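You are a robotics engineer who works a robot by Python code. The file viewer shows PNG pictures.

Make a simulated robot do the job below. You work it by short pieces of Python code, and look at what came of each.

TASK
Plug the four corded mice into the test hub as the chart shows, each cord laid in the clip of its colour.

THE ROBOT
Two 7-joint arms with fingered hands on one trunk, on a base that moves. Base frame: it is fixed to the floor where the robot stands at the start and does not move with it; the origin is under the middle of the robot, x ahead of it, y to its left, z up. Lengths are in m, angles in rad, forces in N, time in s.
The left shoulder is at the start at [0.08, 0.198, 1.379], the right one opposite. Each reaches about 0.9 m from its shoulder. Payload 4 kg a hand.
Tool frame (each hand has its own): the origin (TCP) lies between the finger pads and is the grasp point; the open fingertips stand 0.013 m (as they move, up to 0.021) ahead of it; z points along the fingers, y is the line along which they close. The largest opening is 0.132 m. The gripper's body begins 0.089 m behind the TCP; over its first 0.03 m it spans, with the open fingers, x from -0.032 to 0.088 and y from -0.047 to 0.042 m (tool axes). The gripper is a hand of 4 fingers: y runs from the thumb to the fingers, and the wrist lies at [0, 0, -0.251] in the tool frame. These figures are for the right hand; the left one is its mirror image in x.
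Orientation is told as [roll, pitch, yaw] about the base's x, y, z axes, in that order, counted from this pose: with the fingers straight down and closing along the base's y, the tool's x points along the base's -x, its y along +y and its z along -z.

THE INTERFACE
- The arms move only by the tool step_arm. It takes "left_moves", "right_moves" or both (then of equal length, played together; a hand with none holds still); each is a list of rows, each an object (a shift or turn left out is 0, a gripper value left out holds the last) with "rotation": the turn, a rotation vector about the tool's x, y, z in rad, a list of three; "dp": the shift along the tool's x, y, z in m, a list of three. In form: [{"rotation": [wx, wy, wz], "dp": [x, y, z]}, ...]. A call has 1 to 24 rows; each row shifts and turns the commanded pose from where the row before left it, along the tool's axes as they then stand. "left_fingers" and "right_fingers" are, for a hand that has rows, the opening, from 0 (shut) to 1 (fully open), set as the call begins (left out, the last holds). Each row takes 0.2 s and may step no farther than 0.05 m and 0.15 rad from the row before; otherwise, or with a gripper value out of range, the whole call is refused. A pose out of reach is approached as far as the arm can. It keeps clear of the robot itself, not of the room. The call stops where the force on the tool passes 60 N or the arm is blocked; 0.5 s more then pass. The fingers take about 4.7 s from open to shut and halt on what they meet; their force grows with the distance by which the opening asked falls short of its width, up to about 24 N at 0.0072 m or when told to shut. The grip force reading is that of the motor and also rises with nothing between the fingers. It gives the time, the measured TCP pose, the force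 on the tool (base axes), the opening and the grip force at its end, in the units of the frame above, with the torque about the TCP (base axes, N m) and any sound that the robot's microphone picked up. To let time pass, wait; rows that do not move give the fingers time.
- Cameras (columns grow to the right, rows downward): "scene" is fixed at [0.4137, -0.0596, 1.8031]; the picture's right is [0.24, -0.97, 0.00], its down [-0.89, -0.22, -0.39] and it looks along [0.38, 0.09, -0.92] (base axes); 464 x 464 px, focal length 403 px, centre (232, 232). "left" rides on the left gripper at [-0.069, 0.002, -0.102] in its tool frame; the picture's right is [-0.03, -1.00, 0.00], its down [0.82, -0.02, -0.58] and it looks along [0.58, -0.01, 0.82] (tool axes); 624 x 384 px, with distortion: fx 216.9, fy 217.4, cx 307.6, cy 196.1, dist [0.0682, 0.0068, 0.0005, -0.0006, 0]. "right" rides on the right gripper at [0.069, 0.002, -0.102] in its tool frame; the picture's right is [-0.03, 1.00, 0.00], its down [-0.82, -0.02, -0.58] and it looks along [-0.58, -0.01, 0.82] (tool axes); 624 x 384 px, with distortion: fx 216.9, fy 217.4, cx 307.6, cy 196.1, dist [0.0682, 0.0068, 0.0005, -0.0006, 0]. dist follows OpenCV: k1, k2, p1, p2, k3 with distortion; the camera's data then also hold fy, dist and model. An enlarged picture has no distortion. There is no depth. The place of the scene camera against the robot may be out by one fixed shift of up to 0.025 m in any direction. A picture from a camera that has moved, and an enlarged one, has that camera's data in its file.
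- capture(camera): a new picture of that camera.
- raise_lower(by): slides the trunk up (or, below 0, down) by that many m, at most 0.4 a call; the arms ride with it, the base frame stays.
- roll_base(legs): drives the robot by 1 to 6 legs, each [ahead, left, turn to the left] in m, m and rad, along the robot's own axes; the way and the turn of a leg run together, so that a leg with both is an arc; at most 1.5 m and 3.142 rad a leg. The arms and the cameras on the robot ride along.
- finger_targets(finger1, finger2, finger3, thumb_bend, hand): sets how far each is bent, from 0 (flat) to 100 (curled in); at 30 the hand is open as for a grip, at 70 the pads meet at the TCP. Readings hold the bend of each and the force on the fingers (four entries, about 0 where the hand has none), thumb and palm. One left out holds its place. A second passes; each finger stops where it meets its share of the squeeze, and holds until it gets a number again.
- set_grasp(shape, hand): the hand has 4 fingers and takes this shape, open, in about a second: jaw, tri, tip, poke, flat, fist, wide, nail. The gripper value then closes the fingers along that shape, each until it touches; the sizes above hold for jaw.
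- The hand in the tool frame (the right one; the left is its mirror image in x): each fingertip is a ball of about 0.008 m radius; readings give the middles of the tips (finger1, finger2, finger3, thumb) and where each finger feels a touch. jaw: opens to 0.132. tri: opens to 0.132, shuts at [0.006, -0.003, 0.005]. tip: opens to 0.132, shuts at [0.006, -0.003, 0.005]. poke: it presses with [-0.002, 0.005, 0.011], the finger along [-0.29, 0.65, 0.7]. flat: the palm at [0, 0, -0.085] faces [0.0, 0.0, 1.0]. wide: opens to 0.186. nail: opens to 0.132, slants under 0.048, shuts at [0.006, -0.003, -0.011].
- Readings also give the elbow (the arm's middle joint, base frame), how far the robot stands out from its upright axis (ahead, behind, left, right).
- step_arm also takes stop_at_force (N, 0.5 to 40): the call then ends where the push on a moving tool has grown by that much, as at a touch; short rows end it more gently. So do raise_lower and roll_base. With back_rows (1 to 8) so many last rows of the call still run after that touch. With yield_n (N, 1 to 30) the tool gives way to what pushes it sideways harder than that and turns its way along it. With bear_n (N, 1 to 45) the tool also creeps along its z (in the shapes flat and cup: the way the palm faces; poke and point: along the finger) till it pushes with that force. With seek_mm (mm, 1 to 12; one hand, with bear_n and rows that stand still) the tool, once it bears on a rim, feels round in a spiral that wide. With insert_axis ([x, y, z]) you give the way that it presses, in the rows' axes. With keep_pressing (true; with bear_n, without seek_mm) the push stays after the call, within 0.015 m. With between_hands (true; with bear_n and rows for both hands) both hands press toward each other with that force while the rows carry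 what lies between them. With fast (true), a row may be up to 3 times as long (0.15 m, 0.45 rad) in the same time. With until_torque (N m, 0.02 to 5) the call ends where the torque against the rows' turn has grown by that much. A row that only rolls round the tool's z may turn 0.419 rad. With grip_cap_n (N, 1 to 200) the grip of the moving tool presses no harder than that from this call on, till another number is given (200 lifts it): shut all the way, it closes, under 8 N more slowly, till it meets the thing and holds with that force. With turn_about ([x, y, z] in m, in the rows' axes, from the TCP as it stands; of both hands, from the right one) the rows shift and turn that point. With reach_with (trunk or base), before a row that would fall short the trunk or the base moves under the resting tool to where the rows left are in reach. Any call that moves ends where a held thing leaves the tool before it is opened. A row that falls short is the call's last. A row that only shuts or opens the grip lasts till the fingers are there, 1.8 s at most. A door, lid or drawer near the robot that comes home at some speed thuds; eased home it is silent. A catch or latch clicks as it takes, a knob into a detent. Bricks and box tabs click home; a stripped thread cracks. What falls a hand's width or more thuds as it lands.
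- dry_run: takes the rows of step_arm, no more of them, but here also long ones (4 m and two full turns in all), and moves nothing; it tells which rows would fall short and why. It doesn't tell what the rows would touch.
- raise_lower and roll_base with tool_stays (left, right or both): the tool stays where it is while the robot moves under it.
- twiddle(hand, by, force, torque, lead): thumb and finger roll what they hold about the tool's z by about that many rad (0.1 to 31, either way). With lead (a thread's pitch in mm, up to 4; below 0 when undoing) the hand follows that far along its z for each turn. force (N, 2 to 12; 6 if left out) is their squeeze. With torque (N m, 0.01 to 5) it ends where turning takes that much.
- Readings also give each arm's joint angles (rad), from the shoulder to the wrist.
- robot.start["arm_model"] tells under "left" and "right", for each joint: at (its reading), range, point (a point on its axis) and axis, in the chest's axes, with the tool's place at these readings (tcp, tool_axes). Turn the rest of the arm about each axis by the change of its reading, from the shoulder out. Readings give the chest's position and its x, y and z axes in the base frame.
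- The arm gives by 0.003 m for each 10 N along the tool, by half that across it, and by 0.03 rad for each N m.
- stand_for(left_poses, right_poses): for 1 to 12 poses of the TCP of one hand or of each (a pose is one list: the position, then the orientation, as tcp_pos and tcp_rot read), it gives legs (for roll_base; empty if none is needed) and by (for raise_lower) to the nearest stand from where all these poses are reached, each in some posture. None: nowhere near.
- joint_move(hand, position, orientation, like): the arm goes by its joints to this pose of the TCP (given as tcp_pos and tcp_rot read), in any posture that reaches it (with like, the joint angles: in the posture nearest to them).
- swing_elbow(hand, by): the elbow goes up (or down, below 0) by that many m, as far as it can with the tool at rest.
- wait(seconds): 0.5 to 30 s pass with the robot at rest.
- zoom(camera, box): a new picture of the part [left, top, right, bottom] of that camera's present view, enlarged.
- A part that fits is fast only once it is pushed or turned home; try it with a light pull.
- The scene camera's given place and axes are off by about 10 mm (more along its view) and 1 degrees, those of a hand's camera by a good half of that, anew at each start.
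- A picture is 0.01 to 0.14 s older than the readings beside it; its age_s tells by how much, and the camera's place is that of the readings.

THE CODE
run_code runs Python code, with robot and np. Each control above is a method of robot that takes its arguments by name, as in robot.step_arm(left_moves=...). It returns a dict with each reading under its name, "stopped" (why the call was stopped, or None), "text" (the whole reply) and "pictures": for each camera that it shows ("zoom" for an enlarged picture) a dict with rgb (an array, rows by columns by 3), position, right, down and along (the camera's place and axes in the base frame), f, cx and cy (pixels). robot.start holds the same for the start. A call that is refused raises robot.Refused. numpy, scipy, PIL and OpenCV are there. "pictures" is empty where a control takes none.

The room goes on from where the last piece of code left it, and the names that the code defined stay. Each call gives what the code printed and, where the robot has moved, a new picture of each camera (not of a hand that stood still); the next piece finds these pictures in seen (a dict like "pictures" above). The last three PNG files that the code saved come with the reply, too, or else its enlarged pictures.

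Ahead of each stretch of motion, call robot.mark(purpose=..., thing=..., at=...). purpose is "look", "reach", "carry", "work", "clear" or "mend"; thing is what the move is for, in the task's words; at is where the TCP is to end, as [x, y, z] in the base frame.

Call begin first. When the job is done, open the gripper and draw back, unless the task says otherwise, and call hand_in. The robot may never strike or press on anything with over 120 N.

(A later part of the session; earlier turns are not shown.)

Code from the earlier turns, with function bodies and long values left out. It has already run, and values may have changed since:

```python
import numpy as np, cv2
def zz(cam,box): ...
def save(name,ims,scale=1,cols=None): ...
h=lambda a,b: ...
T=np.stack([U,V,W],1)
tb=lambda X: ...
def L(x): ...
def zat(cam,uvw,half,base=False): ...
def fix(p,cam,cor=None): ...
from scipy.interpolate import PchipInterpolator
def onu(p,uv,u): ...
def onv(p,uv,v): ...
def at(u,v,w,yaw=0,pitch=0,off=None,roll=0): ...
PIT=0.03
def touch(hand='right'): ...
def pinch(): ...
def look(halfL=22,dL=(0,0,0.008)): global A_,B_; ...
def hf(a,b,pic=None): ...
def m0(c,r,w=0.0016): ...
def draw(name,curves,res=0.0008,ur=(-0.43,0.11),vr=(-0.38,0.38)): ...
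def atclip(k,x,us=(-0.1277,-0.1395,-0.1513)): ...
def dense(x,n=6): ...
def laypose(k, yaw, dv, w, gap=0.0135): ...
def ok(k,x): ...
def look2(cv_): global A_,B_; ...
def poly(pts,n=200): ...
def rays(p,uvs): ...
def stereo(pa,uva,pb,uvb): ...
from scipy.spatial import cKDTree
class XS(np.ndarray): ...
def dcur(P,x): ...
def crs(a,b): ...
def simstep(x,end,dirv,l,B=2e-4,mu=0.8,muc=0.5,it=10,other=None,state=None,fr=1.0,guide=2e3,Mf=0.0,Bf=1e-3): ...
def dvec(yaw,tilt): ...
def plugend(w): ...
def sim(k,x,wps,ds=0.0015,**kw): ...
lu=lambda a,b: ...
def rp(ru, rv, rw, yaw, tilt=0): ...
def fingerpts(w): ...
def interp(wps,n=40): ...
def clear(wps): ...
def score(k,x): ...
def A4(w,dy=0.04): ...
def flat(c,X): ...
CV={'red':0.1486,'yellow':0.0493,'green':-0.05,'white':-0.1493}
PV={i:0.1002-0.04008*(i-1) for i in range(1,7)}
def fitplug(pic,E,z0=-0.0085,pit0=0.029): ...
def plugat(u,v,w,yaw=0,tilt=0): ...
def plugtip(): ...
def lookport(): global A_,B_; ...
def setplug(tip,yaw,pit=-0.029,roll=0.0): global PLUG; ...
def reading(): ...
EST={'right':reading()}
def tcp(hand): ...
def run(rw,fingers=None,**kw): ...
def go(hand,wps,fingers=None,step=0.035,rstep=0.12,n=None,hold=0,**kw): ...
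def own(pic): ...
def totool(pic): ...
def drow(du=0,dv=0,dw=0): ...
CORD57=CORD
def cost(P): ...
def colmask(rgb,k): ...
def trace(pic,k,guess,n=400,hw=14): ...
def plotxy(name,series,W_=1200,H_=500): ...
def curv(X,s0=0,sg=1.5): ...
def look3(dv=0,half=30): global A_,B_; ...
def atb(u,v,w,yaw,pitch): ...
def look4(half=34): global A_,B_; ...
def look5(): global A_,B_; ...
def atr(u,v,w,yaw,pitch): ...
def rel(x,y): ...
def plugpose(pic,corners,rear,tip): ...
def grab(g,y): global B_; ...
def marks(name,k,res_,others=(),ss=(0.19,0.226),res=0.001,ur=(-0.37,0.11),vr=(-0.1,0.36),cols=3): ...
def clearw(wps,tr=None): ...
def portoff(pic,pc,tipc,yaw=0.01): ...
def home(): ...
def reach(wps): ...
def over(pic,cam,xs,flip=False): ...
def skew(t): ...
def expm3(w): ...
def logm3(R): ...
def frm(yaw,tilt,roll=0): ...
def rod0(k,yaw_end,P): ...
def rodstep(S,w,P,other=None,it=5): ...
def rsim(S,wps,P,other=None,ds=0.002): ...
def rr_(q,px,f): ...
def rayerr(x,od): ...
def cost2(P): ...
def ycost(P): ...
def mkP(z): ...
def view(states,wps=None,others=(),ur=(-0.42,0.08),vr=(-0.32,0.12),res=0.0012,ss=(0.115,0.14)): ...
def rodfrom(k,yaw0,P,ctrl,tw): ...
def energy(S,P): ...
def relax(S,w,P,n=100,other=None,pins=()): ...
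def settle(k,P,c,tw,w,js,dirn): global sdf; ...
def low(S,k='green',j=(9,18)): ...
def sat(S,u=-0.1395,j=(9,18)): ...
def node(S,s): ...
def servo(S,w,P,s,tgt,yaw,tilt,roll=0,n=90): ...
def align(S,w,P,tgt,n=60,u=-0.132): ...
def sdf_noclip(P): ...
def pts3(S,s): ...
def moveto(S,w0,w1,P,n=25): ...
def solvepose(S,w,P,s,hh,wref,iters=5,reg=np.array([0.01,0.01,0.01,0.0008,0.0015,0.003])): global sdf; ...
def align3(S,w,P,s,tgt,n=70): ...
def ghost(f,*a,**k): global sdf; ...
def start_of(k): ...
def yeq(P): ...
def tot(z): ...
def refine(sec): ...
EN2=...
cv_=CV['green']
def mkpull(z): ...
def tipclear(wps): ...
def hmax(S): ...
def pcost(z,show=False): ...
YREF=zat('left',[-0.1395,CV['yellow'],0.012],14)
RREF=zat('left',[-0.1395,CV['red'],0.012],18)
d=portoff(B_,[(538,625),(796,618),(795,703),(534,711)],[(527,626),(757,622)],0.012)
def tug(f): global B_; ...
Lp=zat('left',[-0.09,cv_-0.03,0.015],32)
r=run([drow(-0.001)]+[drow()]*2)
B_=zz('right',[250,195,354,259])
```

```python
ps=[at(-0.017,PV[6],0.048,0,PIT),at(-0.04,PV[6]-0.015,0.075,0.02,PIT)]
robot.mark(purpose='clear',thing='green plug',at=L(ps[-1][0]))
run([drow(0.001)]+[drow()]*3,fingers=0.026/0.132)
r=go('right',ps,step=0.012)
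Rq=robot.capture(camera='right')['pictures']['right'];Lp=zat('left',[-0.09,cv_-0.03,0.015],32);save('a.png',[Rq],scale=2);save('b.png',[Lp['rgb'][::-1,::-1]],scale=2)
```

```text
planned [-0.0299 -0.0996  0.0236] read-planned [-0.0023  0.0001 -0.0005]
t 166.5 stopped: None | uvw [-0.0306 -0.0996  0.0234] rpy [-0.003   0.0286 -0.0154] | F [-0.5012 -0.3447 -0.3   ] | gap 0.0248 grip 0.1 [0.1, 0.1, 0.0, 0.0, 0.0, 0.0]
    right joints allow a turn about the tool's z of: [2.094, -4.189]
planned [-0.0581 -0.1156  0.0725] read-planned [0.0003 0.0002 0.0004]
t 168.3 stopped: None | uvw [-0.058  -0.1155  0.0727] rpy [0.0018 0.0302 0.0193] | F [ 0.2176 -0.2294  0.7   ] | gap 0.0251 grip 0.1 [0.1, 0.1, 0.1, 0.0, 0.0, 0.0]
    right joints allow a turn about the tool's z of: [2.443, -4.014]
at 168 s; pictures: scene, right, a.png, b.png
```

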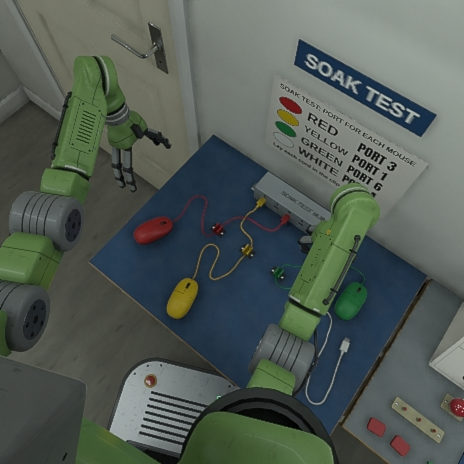

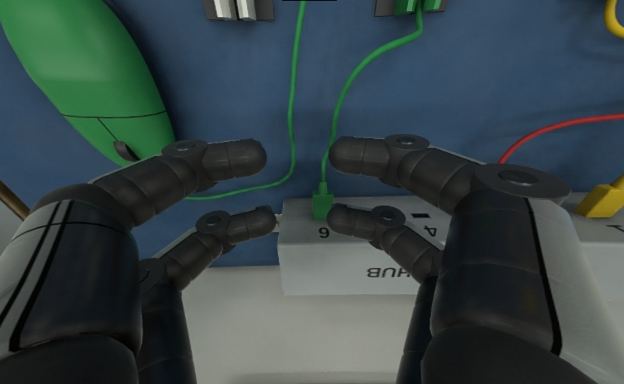

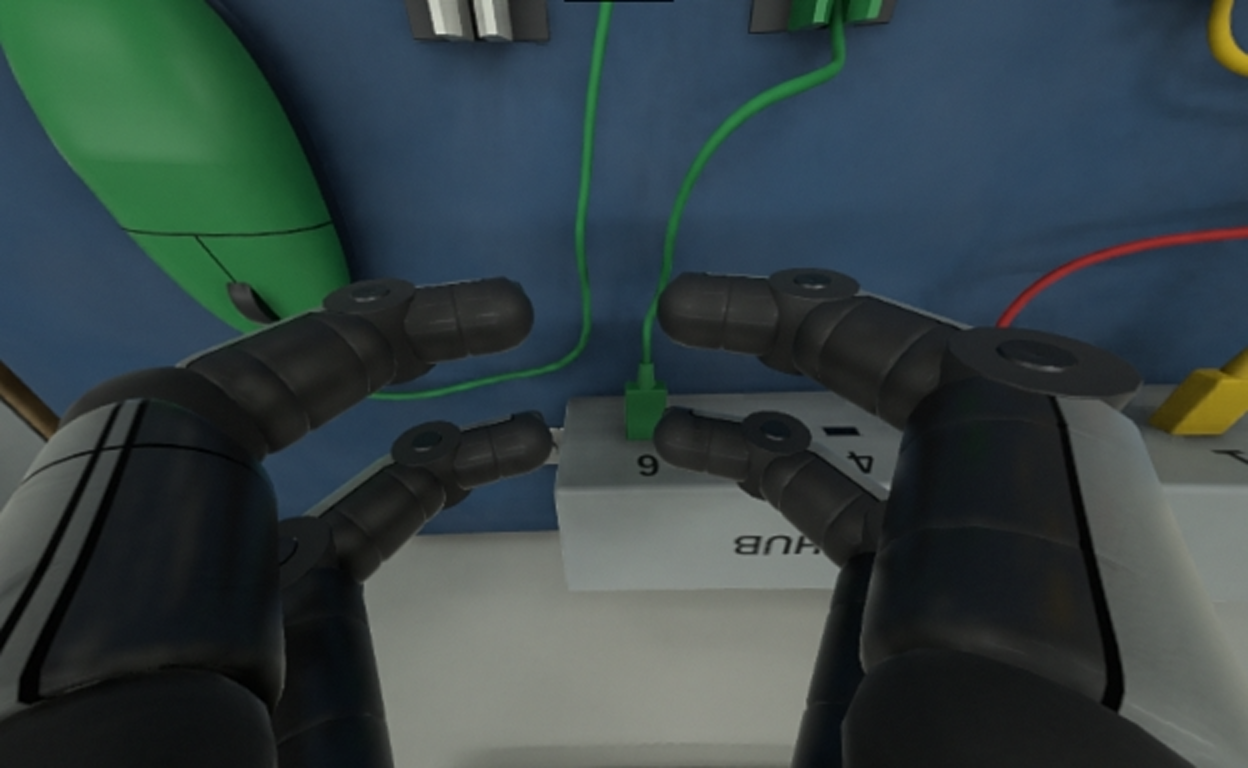

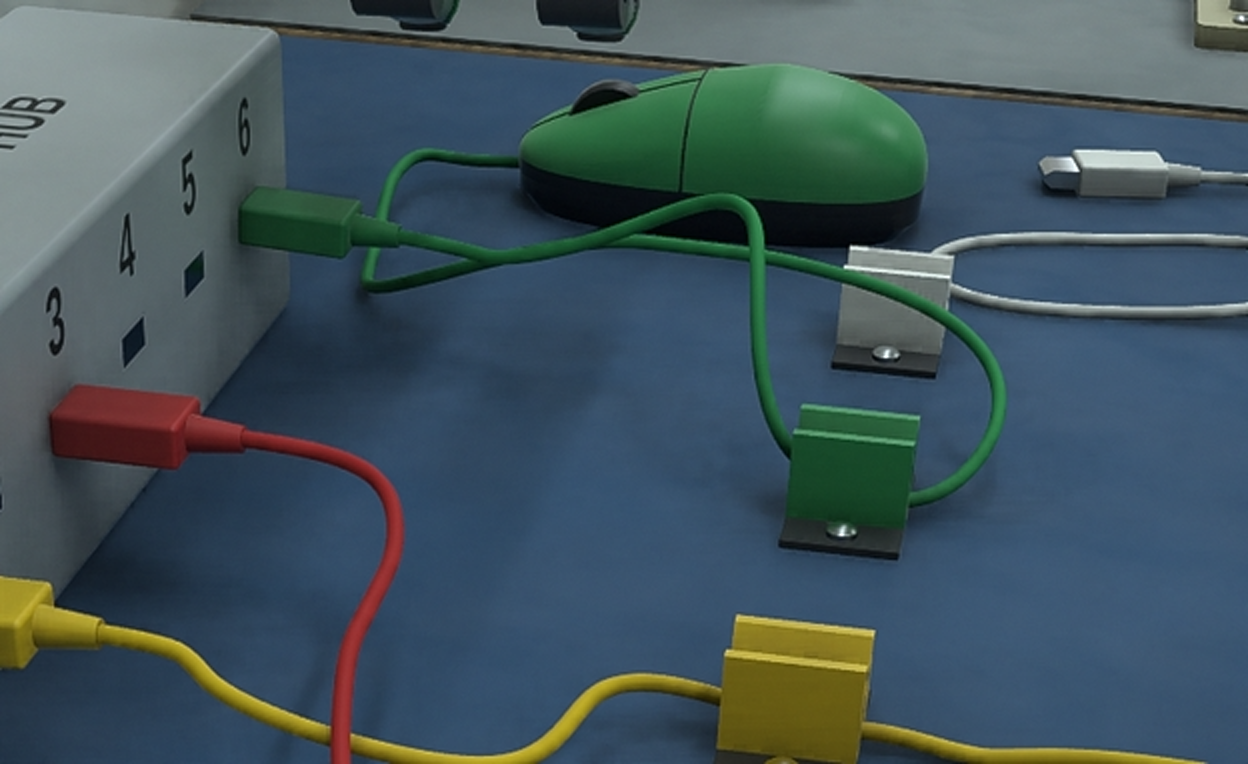

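```python
qr=own(Rq);ql=fix(Lp,'left')
GP=stereo(qr,[h(*p) for p in [(646,362),(648,325),(660,290),(670,240),(680,200),(700,160),(730,125),(765,100),(805,84),(833,70),(840,45),(838,22)]],ql,[hf(*p) for p in [(400,236),(450,246),(500,258),(550,251),(600,238),(650,220),(700,204),(730,202),(750,218),(758,260),(758,320),(762,380),(775,425),(790,452)]]);print(GP)
GM=stereo(qr,[h(*p) for p in [(380,396),(430,391),(490,379),(550,368),(580,350),(586,310),(581,230),(587,160),(594,90),(605,10)]],ql,[hf(*p) for p in [(430,155),(400,167),(385,205),(372,255),(370,283),(390,285),(440,275),(490,263),(560,246),(620,241),(680,246),(740,254),(800,264),(860,282),(920,305),(970,340),(997,390)]]);print(GM)
print('clip check',tb(onv(ql,hf(801,404),CV['green']-0.009)),tb(onv(ql,hf(779,545),CV['green']+0.02)), tb(onv(ql,hf(792,455),CV['green'])),tb(onv(ql,hf(910,498),CV['green'])),'yellow',tb(onv(ql,hf(720,695),CV['yellow'])),tb(onv(ql,hf(866,731),CV['yellow'])))
GREF=zat('left',[-0.1395,CV['green'],0.012],14);Y2=zat('left',[-0.1395,CV['yellow'],0.012],14)
save('a.png',[YREF['rgb'][::-1,::-1],Y2['rgb'][::-1,::-1],GREF['rgb'][::-1,::-1],RREF['rgb'][::-1,::-1]],cols=2)
```

```text
[[-0.0333 -0.0997  0.0311  0.0001]
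 [-0.0477 -0.0992  0.0296  0.0001]
 [-0.0611 -0.0955  0.0309  0.    ]
 [-0.0792 -0.0939  0.0376  0.0001]
 [-0.0912 -0.0925  0.0436  0.0002]
 [-0.1011 -0.0888  0.0483  0.    ]
 [-0.1082 -0.0828  0.0503  0.0002]
 [-0.1125 -0.0751  0.0489  0.0001]
 [-0.115  -0.0655  0.0455  0.    ]
 [-0.1175 -0.0548  0.0329  0.    ]
 [-0.1228 -0.0488  0.0185  0.    ]
 [-0.1277 -0.0488  0.0135  0.0014]]
[[-0.0062 -0.216   0.0104  0.    ]
 [-0.0064 -0.1954  0.0073  0.    ]
 [-0.0089 -0.1695  0.0018  0.0001]
 [-0.0162 -0.1407  0.0052  0.0001]
 [-0.0284 -0.1261  0.0116  0.0002]
 [-0.0498 -0.1219  0.02    0.0001]
 [-0.0803 -0.1214  0.028   0.0004]
 [-0.0996 -0.1183  0.0288  0.0002]
 [-0.1156 -0.1155  0.0291  0.0003]
 [-0.1307 -0.112   0.0279  0.0002]]
clip check [-0.9503 -0.3889 -0.7802] [-0.9631 -0.3629 -0.798 ] [-0.954  -0.3807 -0.7874] [-0.9765 -0.3912 -0.7937] yellow [-0.9957 -0.2906 -0.7913] [-1.0192 -0.3016 -0.7948]
at 168 s; pictures: a.png
```

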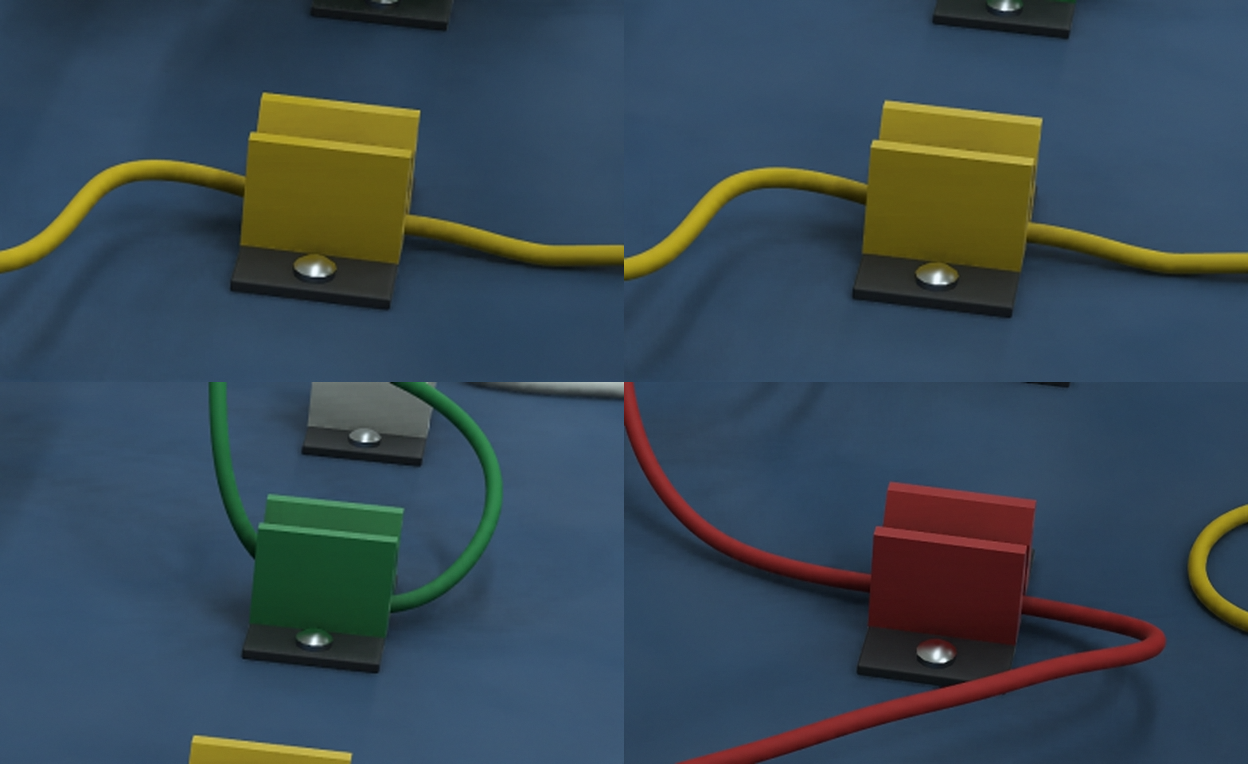

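```python
GC=poly(np.r_[[CORD57['green'][0],(-0.014,-0.231,0.009)],GM[:,:3],[(-0.155,-0.1,0.023),(-0.169,-0.078,0.015),(-0.163,-0.056,0.008),(-0.151,-0.05,0.006),(-0.139,-0.05,0.006)],GP[::-1,:3],[(-0.015,-0.1,0.032),(0,-0.1,0.032)]],600)
print(np.linalg.norm(np.diff(GC,axis=0),axis=1).sum())
gtree=cKDTree(GC)
w0_=start_of('white');print(w0_);cv_=CV['white']
EN2[1]['muc']=0.7
XW0=[rsim(rod0('white',w0_[3],P),[w0_,(w0_[0],w0_[1],0.025,w0_[3])],P)[-1] for P in EN2];wU=(w0_[0],w0_[1],0.025,w0_[3],0)
def endw(yw,dv=-0.002): return [rp(-0.148,cv_+0.002,0.024,yw,0.3),rp(-0.139,cv_+dv,0.0219,yw,0.42),rp(-0.125,cv_+dv,0.0213,yw,0.42)]
cands=[
 [(-0.18,-0.22,0.06,0.1,0.1),(-0.16,-0.155,0.05,-0.3,0.2)]+endw(-0.35),
 [(-0.19,-0.22,0.09,0.1,0.1),(-0.19,-0.1,0.09,-0.3,0.1),(-0.17,-0.11,0.05,-0.6,0.2)]+endw(-0.35),
 [(-0.19,-0.22,0.12,0.1,0.1),(-0.2,-0.06,0.12,-0.2,0.1),(-0.2,-0.05,0.05,-0.4,0.1),(-0.16,-0.12,0.045,-0.4,0.2)]+endw(-0.2),
]
ims=[];OC=[];oth=[('green',GC,2)]
for c in cands:
    wps=[wU]+c;o=[rsim(s,wps,P,gtree) for s,P in zip(XW0,EN2)];OC.append(o)
    for i in (1,len(c)-4,-1): ims.append(view([a[i] for a in o],wps,oth,vr=(-0.36,0.04),ss=(0.2,)))
    print([atclip('white',a[-1]['x'][21:]) for a in o])
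save('c.png',ims,cols=3)
```

```text
0.5366910943046778
(np.float64(-0.1906051563806545), np.float64(-0.2818145110683267), 0, np.float64(0.21366432079670358))
[[(-3.5, 23.5), (-7.2, 22.4), (-12.6, 23.2)], [(-3.6, 23.7), (-6.8, 22.7), (-11.3, 23.2)], [(-2.7, 23.3), (-5.0, 22.3), (-8.1, 23.1)], [(-5.0, 24.7), (-9.0, 24.3), (-14.0, 25.3)]]
[[(-0.4, 24.0), (5.1, 21.7), (11.4, 19.6)], [(0.3, 23.8), (6.4, 21.3), (12.7, 19.3)], [(0.3, 23.5), (6.7, 20.6), (14.0, 17.7)], [(-0.2, 25.1), (3.4, 24.9), (7.5, 26.1)]]
[[(-0.2, 23.9), (4.8, 21.8), (10.3, 19.7)], [(-0.2, 24.1), (4.5, 21.9), (9.7, 19.8)], [(0.5, 23.3), (6.8, 20.6), (13.6, 18.1)], [(1.5, 25.0), (6.9, 20.9), (13.4, 17.3)]]
at 168 s; pictures: c.png
```

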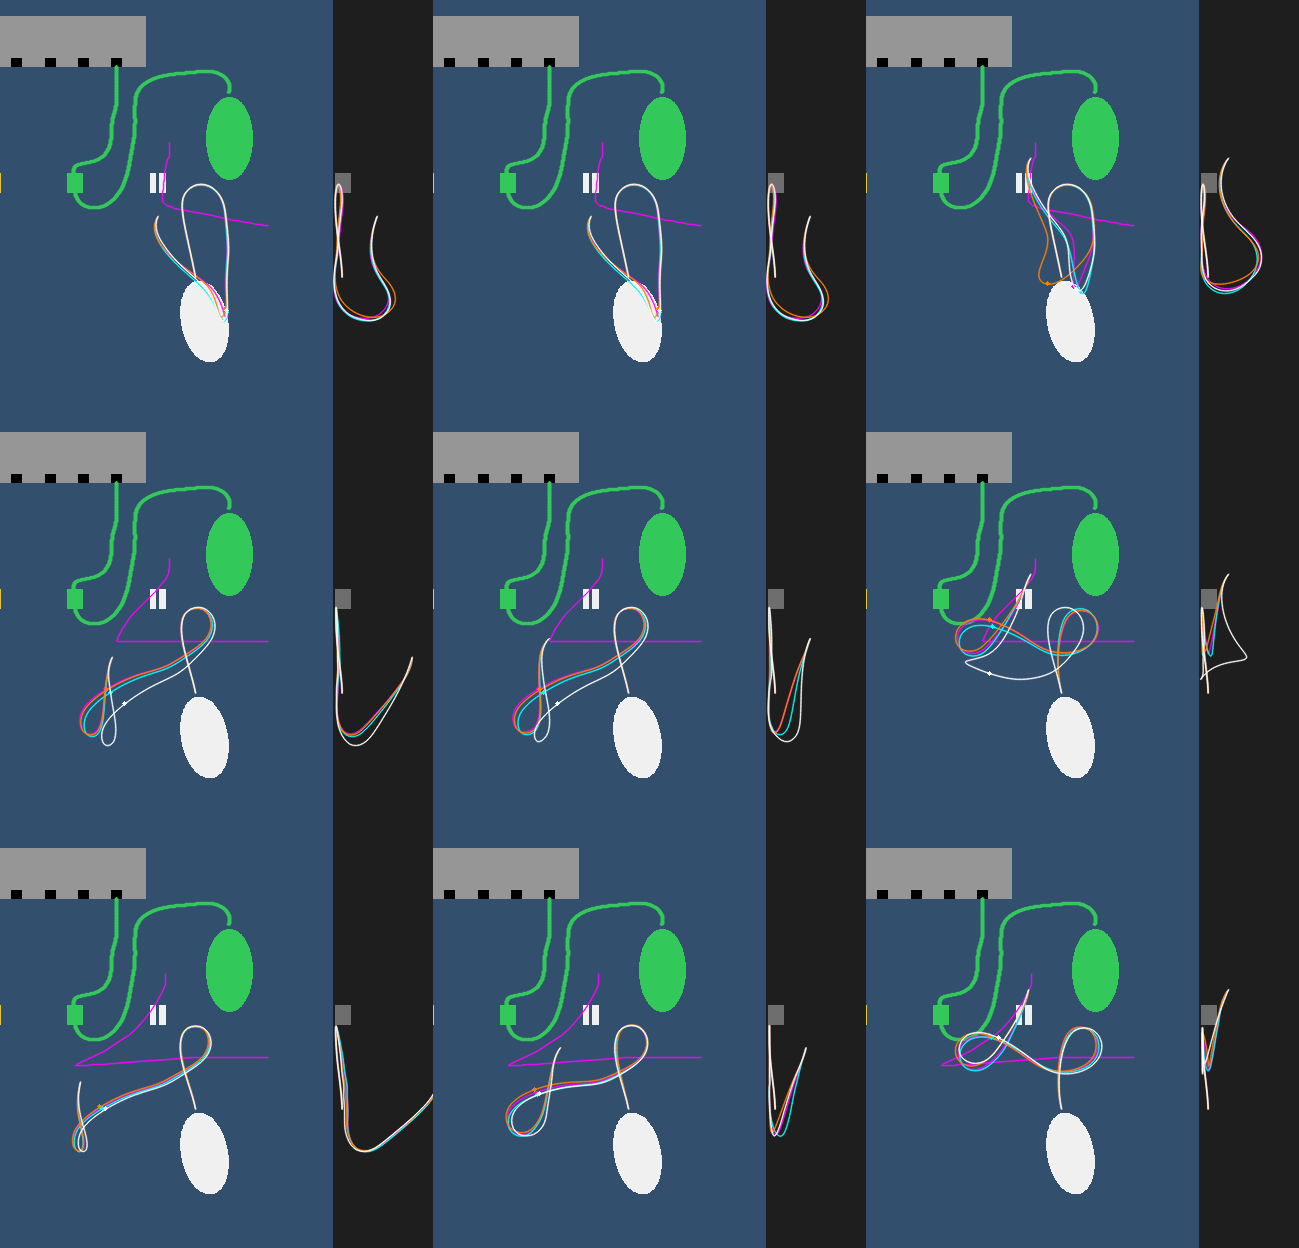

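```python
wW=(-0.0135,PV[4],0.0284,0,0);finW=[(-0.04,-0.024,0.04,0.3,0.05),(-0.027,PV[4],0.0284,0,0),wW]
cands=[
 [(-0.14,-0.22,0.07,0.6,0.1),(-0.08,-0.12,0.085,0.9,0.1),(-0.05,-0.04,0.07,0.6,0.1)]+finW,
 [(-0.08,-0.29,0.045,0.3,0.1),(0.0,-0.25,0.07,0.8,0.1),(0.02,-0.13,0.085,1.2,0.1),(-0.02,-0.03,0.08,0.9,0.1)]+finW,
 [(-0.16,-0.22,0.12,0.5,0.3),(-0.08,-0.1,0.2,0.6,0.5),(-0.02,-0.03,0.26,0.6,0.6),(-0.03,-0.03,0.1,0.5,0.2)]+finW,
 [(-0.1,-0.24,0.07,0.4,0.1),(0.0,-0.14,0.1,0.5,0.2),(0.05,-0.04,0.12,0.5,0.2),(-0.02,-0.03,0.08,0.5,0.1)]+finW,
]
ims=[];OC=[]
for c in cands:
    wps=[wU]+c;o=[rsim(s,wps,P,gtree) for s,P in zip(XW0,EN2)];OC.append(o)
    for i in (1,2,-1): ims.append(view([a[i] for a in o],wps,oth,ur=(-0.37,0.08),vr=(-0.36,0.04),ss=(0.2,)))
save('c.png',ims,cols=3)
```

```text
at 168 s; pictures: c.png
```

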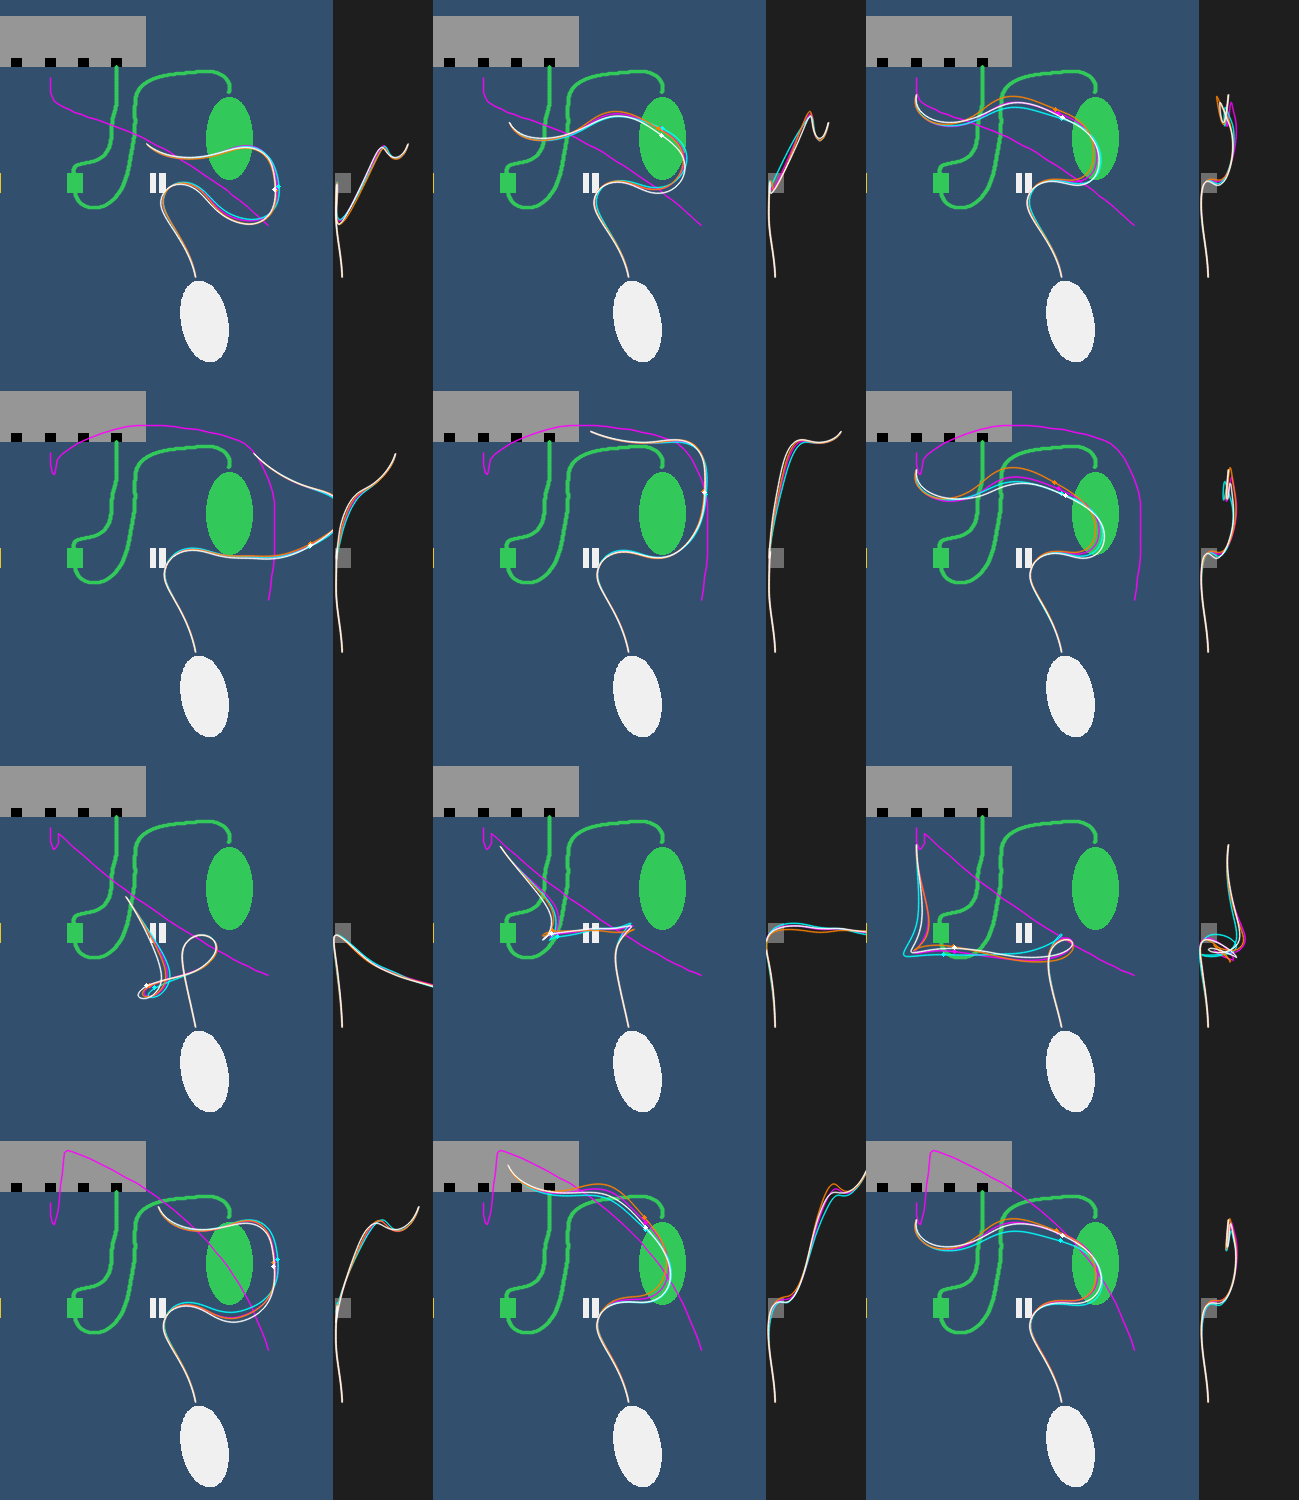

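```python
appr=[(-0.18,-0.22,0.06,0.1,0.1),(-0.165,-0.15,0.05,-0.4,0.25)]+endw(-0.5,-0.001)+[rp(-0.1155,cv_-0.002,0.0165,-0.45,0.36),rp(-0.112,cv_-0.003,0.005,-0.4,0.27)]
pls=[[rp(-0.09,-0.158,0.005,-0.3,0.35),rp(-0.05,-0.18,0.014,-0.45,0.45),rp(-0.01,-0.205,0.016,-0.45,0.45),rp(0.03,-0.225,0.016,-0.45,0.5),(0.05,-0.21,0.07,0.1,0.4),(0.03,-0.12,0.085,0.7,0.3),(-0.015,-0.04,0.075,0.7,0.2)]+finW,
[rp(-0.09,-0.153,0.005,-0.1,0.35),rp(-0.06,-0.15,0.014,0.2,0.45),rp(-0.05,-0.11,0.038,0.8,0.45),rp(-0.05,-0.06,0.04,1.0,0.4),(-0.04,0.02,0.06,1.1,0.3),(-0.04,0.0,0.06,0.9,0.3),(-0.04,-0.015,0.05,0.6,0.2)]+finW]
ims=[]
XT=[rsim(s,[wU]+appr,P,gtree) for s,P in zip(XW0,EN2)];print([atclip('white',a[-1]['x'][21:]) for a in XT])
for c in pls:
    wps=[appr[-1]]+c;o=[rsim(a[-1],wps,P,gtree) for a,P in zip(XT,EN2)]
    for i in (0,1,2,3,5,-1): ims.append(view([a[i] for a in o],wps,oth,ur=(-0.35,0.08),vr=(-0.32,0.04),ss=(0.2,)));print(i,[atclip('white',a[i]['x'][11:]) for a in o])
save('c.png',ims,cols=3)
```

```text
[[(-1.4, 13.9), (-2.4, 18.6), (-4.8, 24.1)], [(-2.3, 15.2), (-3.9, 20.3), (-7.1, 26.3)], [(-0.8, 10.9), (-1.3, 14.8), (-3.1, 20.1)], [(-2.6, 15.9), (-3.4, 20.4), (-5.3, 25.7)]]
0 [[(-1.0, 12.9), (-1.1, 18.2), (-1.8, 24.8)], [(-3.2, 18.1), (-3.8, 24.1), (-4.9, 31.0)], [(-1.0, 11.3), (-0.8, 16.3), (-0.9, 22.5)], [(-5.5, 20.2), (-5.1, 26.1), (-4.8, 32.9)]]
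1 [[(-16.3, 41.1), (-10.3, 52.6), (3.6, 59.6)], [(-22.1, 40.8), (-19.1, 51.2), (-12.0, 58.5)], [(-18.0, 38.8), (-11.0, 50.1), (3.6, 55.1)], [(-20.4, 39.1), (-14.4, 48.0), (-3.8, 53.3)]]
2 [[(30.3, 12.9), (24.0, 5.2), (15.3, 1.8)], [(29.2, 34.2), (31.2, 20.5), (26.8, 9.8)], [(26.8, 13.7), (24.0, 6.0), (17.6, 2.5)], [(25.7, 21.8), (25.0, 12.3), (21.5, 5.2)]]
3 [[(16.9, 3.5), (14.2, 1.8), (8.3, 3.7)], [(0.1, 52.6), (-4.1, 48.8), (-12.2, 46.3)], [(14.1, 3.7), (12.5, 2.3), (8.5, 3.3)], [(15.1, 1.9), (12.7, 1.5), (8.6, 3.2)]]
5 [[(18.2, 90.0), (21.5, 72.9), (17.9, 57.7)], [(-111.8, 93.4), (-112.8, 81.8), (-114.5, 56.8)], [(18.8, 79.5), (20.7, 63.9), (17.0, 51.2)], [(5.0, 94.5), (9.6, 82.1), (9.0, 70.2)]]
-1 [[(99.7, 45.4), (98.5, 50.3), (99.5, 51.1)], [(100.6, 55.0), (99.7, 61.7), (100.4, 63.4)], [(94.8, 47.1), (92.8, 52.6), (95.0, 52.6)], [(98.8, 47.8), (97.8, 50.4), (98.3, 49.8)]]
0 [[(-1.9, 16.2), (-3.3, 22.1), (-5.1, 29.4)], [(-2.8, 17.5), (-4.6, 23.4), (-6.8, 30.3)], [(-0.8, 12.9), (-1.6, 18.3), (-2.8, 25.0)], [(-3.7, 18.7), (-4.3, 24.4), (-4.9, 31.1)]]
1 [[(-14.1, 34.5), (-14.6, 44.7), (-11.4, 55.9)], [(-21.2, 38.8), (-23.1, 50.1), (-21.8, 60.4)], [(-18.0, 35.8), (-17.8, 47.4), (-12.2, 58.3)], [(-18.8, 37.3), (-18.5, 46.2), (-15.5, 55.1)]]
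2 [[(10.3, 55.6), (10.5, 63.8), (18.5, 70.1)], [(1.2, 62.5), (1.3, 70.4), (4.6, 76.7)], [(9.4, 56.3), (11.3, 64.8), (21.0, 71.2)], [(8.4, 56.3), (9.2, 63.3), (16.6, 68.0)]]
3 [[(37.6, 64.7), (42.5, 69.1), (51.0, 67.8)], [(34.9, 66.4), (37.2, 70.8), (40.9, 71.5)], [(37.6, 66.3), (44.0, 70.6), (54.3, 66.3)], [(39.2, 61.3), (42.7, 65.0), (49.2, 65.2)]]
5 [[(70.2, 60.3), (67.4, 65.6), (69.1, 68.2)], [(69.8, 61.1), (66.3, 66.6), (66.0, 69.2)], [(69.8, 61.2), (67.2, 66.9), (70.0, 69.3)], [(72.8, 60.1), (71.4, 63.9), (72.4, 66.0)]]
-1 [[(100.0, 47.2), (99.1, 52.4), (101.2, 53.4)], [(99.6, 43.4), (97.8, 47.9), (97.4, 49.8)], [(97.7, 48.0), (96.2, 53.5), (98.9, 54.1)], [(101.6, 47.1), (101.0, 50.3), (101.7, 50.9)]]
at 168 s; pictures: c.png
```

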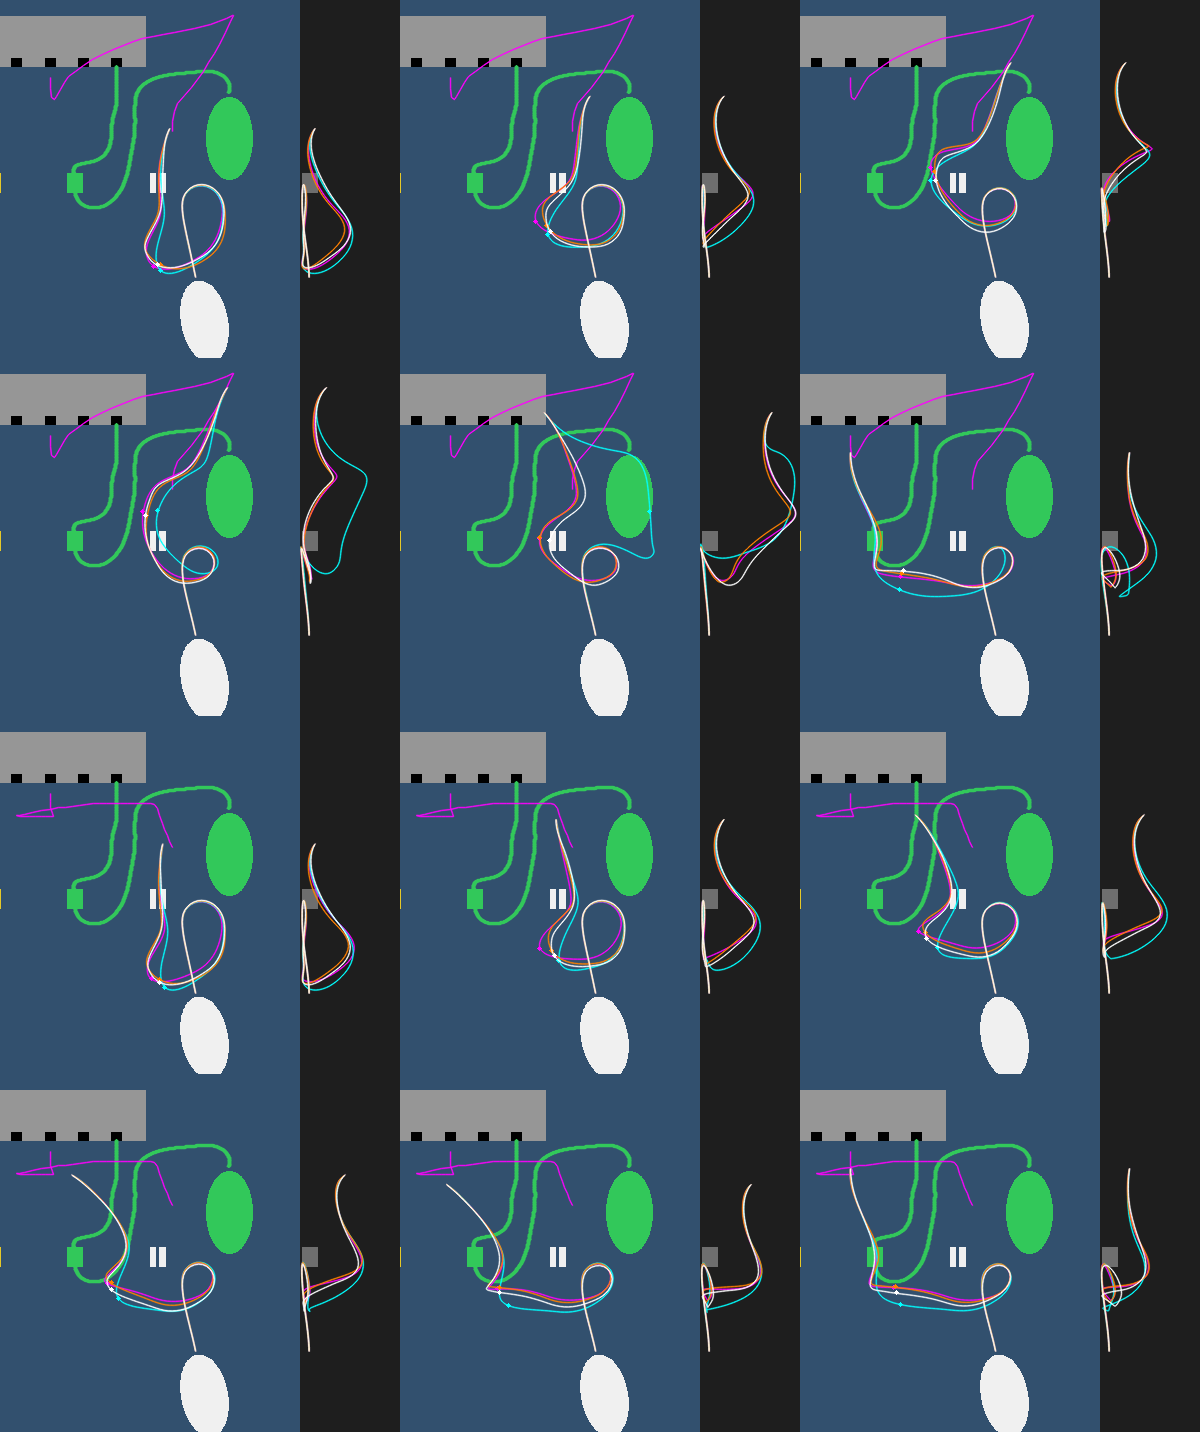

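```python
c=cands[0];XF=[a[-1] for a in OC[0]]
for S in XF[:2]:
    e=np.diff(S['x'],axis=0);print(np.c_[S['x'][:11],np.degrees(np.arctan2(e[:11,1],e[:11,0]))].round(4))
print(CORD57['white'][:20:2].round(4))
def shiftroot(S,d):
    S=dict(S);S['x']=S['x'].copy();S['x'][0]+=d;return S
def inclip(S,P,js,dm):
    p0=S['x'][[js,js+1]];p1=np.array([[-0.1495,cv_,0.005],[-0.1295,cv_,0.005]])
    for t in np.linspace(0,1,30)[1:]: S=ghost(relax,shiftroot(S,dm/29),wW,P,1,gtree,pins=[(js+i,p0[i]+t*(p1[i]-p0[i]),500.) for i in(0,1)])
    return relax(S,wW,dict(P,muc=0.2),30,gtree,pins=[(js+i,p1[i],np.array([50.,500,500])) for i in(0,1)])
ims=[]
for js,dm in((6,np.zeros(3)),(5,np.array([0.012,0.008,0])),(4,np.array([0.028,0.02,0]))):
    o=[]
    for S,P in zip(XF,EN2):
        S=inclip(S,P,js,dm);oo=[relax(S,wW,dict(P,muc=m),120,gtree) for m in(0.15,0.5)];o.append(oo[1]);print(js,[atclip('white',s['x'][:9]) for s in oo])
    ims.append(view(o,None,oth,ur=(-0.35,0.04),vr=(-0.32,0.02),res=0.001,ss=(0.2,)))
save('c.png',ims)
```

```text
[[ -0.2521  -0.1941   0.008   14.5592]
 [ -0.2327  -0.1891   0.0068  25.3838]
 [ -0.2147  -0.1806   0.0045  31.3071]
 [ -0.1977  -0.1702   0.0021  32.2317]
 [ -0.1808  -0.1596   0.0002  19.0548]
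 [ -0.1621  -0.1531  -0.0005 -24.136 ]
 [ -0.1443  -0.161    0.0018 -64.4868]
 [ -0.1362  -0.1781   0.0075 -90.9525]
 [ -0.1365  -0.1967   0.0143 -91.5981]
 [ -0.1371  -0.2152   0.022  -58.3256]
 [ -0.1275  -0.2306   0.0306 -17.6623]]
[[ -0.2521  -0.1941   0.008   14.5264]
 [ -0.2327  -0.1891   0.0068  24.2774]
 [ -0.2145  -0.1809   0.0045  29.6788]
 [ -0.1972  -0.1711   0.002   29.9272]
 [ -0.1799  -0.1611   0.0001  16.5656]
 [ -0.1609  -0.1555  -0.0004 -24.5961]
 [ -0.1433  -0.1635   0.002  -67.5862]
 [ -0.1361  -0.1811   0.0074 -95.2267]
 [ -0.1378  -0.1999   0.0136 -96.21  ]
 [ -0.1398  -0.2185   0.0206 -63.5469]
 [ -0.1317  -0.2348   0.0288 -19.9733]]
[[-0.2521 -0.1941  0.008 ]
 [-0.2347 -0.1903  0.0069]
 [-0.2173 -0.1863  0.0051]
 [-0.2    -0.1824  0.0033]
 [-0.1826 -0.1793  0.0019]
 [-0.1645 -0.1785  0.0015]
 [-0.1487 -0.1861  0.0016]
 [-0.143  -0.2028  0.0016]
 [-0.1499 -0.2192  0.0016]
 [-0.1643 -0.2296  0.0016]]
6 [[(-1.7, 4.9), (0.2, 4.7), (1.4, 4.2)], [(-2.0, 5.1), (0.1, 4.8), (1.5, 4.4)]]
6 [[(-3.4, 5.1), (0.3, 4.8), (2.5, 4.2)], [(-3.4, 5.2), (0.3, 4.8), (2.6, 4.2)]]
6 [[(-1.9, 4.9), (0.1, 4.7), (1.4, 4.4)], [(-2.5, 4.9), (0.0, 4.9), (1.5, 4.6)]]
6 [[(-1.4, 4.8), (0.2, 4.4), (1.4, 3.9)], [(-1.6, 5.1), (0.1, 4.7), (1.5, 4.1)]]
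5 [[(-1.7, 4.4), (0.0, 2.7), (-0.7, 1.6)], [(-1.6, 5.7), (0.2, 3.8), (-0.6, 2.6)]]
5 [[(-1.9, 4.4), (-0.0, 2.8), (-0.6, 1.9)], [(-1.7, 5.7), (0.2, 4.0), (-0.5, 3.0)]]
5 [[(-0.4, 1.9), (0.7, 1.0), (-0.5, 0.6)], [(-0.6, 3.8), (0.6, 2.5), (-0.6, 1.6)]]
5 [[(-1.1, 2.6), (0.4, 1.4), (-0.4, 0.9)], [(-1.3, 5.3), (0.3, 3.7), (-0.4, 2.6)]]
4 [[(0.8, 1.9), (0.6, 1.5), (-0.9, 1.6)], [(0.8, 5.2), (0.6, 4.5), (-0.9, 4.2)]]
4 [[(0.7, 2.5), (0.6, 2.1), (-0.8, 2.1)], [(0.7, 5.2), (0.6, 4.5), (-0.8, 4.2)]]
4 [[(1.0, 3.2), (0.6, 3.1), (-1.0, 3.2)], [(1.0, 4.9), (0.6, 4.6), (-1.0, 4.4)]]
4 [[(0.8, 1.1), (0.6, 1.3), (-0.9, 1.8)], [(0.8, 4.8), (0.6, 4.5), (-0.9, 4.5)]]
at 168 s; pictures: c.png
```

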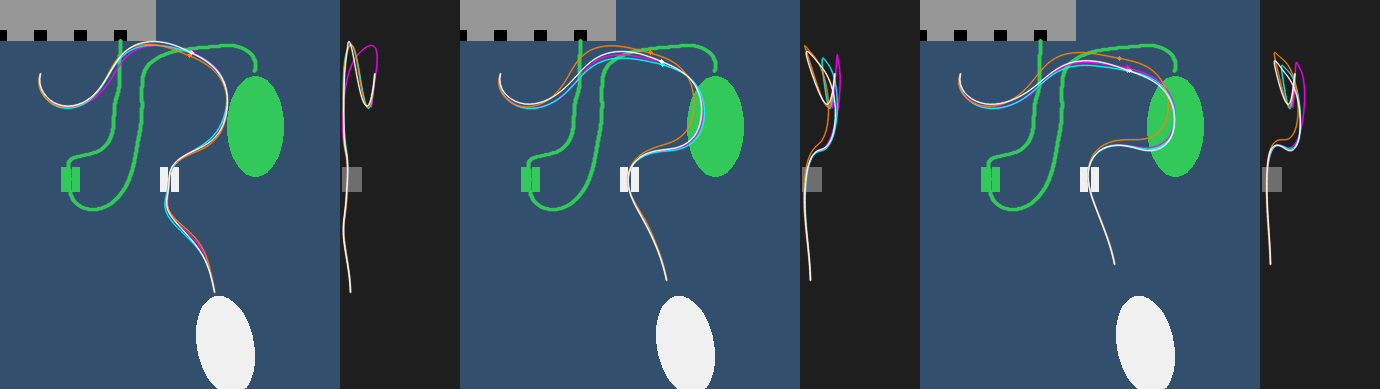

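```python
def pinsim(S,P,j,wps,ds=0.001,wE=None):
    # wps: (u,v,w,yaw,tilt) of the cord at the front pair (node j); the rear pair holds node j-2
    x=S['x'];e=x[j]-x[j-2];ln=np.linalg.norm(e);w0=(*x[j],np.arctan2(e[1],e[0]),np.arcsin(e[2]/ln))
    W=np.array([w0]+[tuple(w) for w in wps],float);seg=np.linalg.norm(np.diff(W,axis=0)*[1,1,1,0.04,0.04],axis=1)+1e-6;s=np.r_[0,np.cumsum(seg)];f=PchipInterpolator(s,W);out=[]
    for i in range(len(seg)):
        for w in f(np.linspace(s[i],s[i+1],int(seg[i]/ds)+2)[1:]):
            pr_=w[:3]-ln*dvec(w[3],w[4]);d=pr_-S['x'][0];mx=0.975*0.02*(j-2);hz=np.sqrt(max(mx**2-d[2]**2,1e-6));dh=np.linalg.norm(d[:2])
            if dh>hz: S=shiftroot(S,np.r_[d[:2]*(1-hz/dh),0])
            S=rodstep(S,np.array(wW+(0,)),P,gtree,pins=[(j,w[:3],1e3),(j-2,pr_,3e2)])
        out.append(S)
    return out
ims=[]
for j,yw,tl,pu,pv in((4,0.9,-0.2,-0.168,-0.159),(4,1.2,-0.2,-0.167,-0.164),(4,0.6,-0.2,-0.166,-0.153)):
    o=[pinsim(S,P,j,[(-0.183,-0.162,0.02,0.55,0),(pu-0.004,pv,0.027,yw,tl/2),(pu,pv,0.02,yw,tl),(pu,pv,0.008,yw,tl)]) for S,P in zip(XF,EN2)]
    for a,P in zip(o,EN2): a.append(relax(a[-1],wW,P,60,gtree))
    print(j,yw,o[0][-1]['x'][0]-XF[0]['x'][0])
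    for i in(1,2,3,4): print('  ',[atclip('white',a[i]['x'][:9]) for a in o])
    for i in(1,3,4): ims.append(view([a[i] for a in o],None,oth,ur=(-0.27,0.02),vr=(-0.3,0.0),res=0.0009,ss=(0.2,)))
save('c.png',ims,cols=3)
```

```text
4 0.9 [0.0267 0.0031 0.    ]
   [[(-22.1, 15.7), (-6.9, 15.6)], [(-19.8, 14.1), (-7.3, 14.7)], [(-18.6, 12.6), (-7.1, 13.4)], [(-23.1, 8.5), (-7.7, 10.6)]]
   [[(-29.6, 20.4), (-5.1, 13.9)], [(-24.5, 17.7), (-5.5, 12.8)], [(-34.0, 7.0), (-17.3, -1.2), (-7.7, 0.6)], [(-23.9, 5.3), (-6.6, 5.0)]]
   [[(-4.5, 13.6)], [(-45.2, 25.0), (-4.4, 12.2)], [(-35.9, 8.9), (-17.0, -4.6), (-7.2, -7.0)], [(-29.4, 9.5), (-5.5, 0.6)]]
   [[(-6.3, 14.0)], [(-29.9, 18.5), (-6.5, 12.7)], [(-34.6, 7.4), (-17.4, -4.8), (-7.3, -6.0)], [(-26.6, 5.1), (-6.5, 0.7)]]
4 1.2 [ 0.0382 -0.0022  0.    ]
   [[(-18.5, 16.7), (-7.6, 16.1)], [(-17.2, 15.1), (-7.8, 15.0)], [(-35.1, 21.8), (-15.9, 14.6), (-7.7, 14.7)], [(-43.8, 19.1), (-17.3, 8.4), (-8.3, 10.5)]]
   [[(-21.8, 19.2), (-6.3, 14.7)], [(-19.4, 17.3), (-6.5, 13.5)], [(-33.1, 11.3), (-16.1, 3.4), (-7.8, 3.8)], [(-17.7, 9.1), (-7.2, 7.9)]]
   [[(-26.0, 20.1), (-5.5, 14.1)], [(-22.6, 18.4), (-5.5, 12.7)], [(-32.6, 8.3), (-15.6, -2.3), (-7.5, -4.5)], [(-21.4, 12.4), (-5.9, 6.0)]]
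   [[(-21.8, 17.7), (-6.4, 14.7)], [(-20.5, 16.2), (-6.5, 13.3)], [(-27.4, 3.5), (-15.4, -3.5), (-7.7, -3.7)], [(-41.3, 18.3), (-18.8, 8.0), (-7.0, 6.3)]]
4 0.6 [0.0225 0.0083 0.    ]
   [[(-48.9, 23.2), (-7.0, 15.7)], [(-32.1, 17.1), (-7.1, 15.0)], [(-22.0, 5.9), (-7.1, 8.0)], [(-30.8, 7.1), (-6.9, 9.1)]]
   [[(-3.4, 14.2)], [(-4.7, 13.7)], [(-21.6, -1.9), (-7.0, -0.9)], [(-30.1, 0.1), (-6.8, -0.0)]]
   [[(1.7, 11.3)], [(1.7, 10.6)], [(-21.8, -5.3), (-7.2, -9.2)], [(-30.1, -0.1), (-6.6, -7.8)]]
   [[(-11.0, 16.4)], [(-12.4, 15.5)], [(-22.0, -3.2), (-6.9, -5.8)], [(-30.2, -0.8), (-7.0, -7.0)]]
at 168 s; pictures: c.png
```

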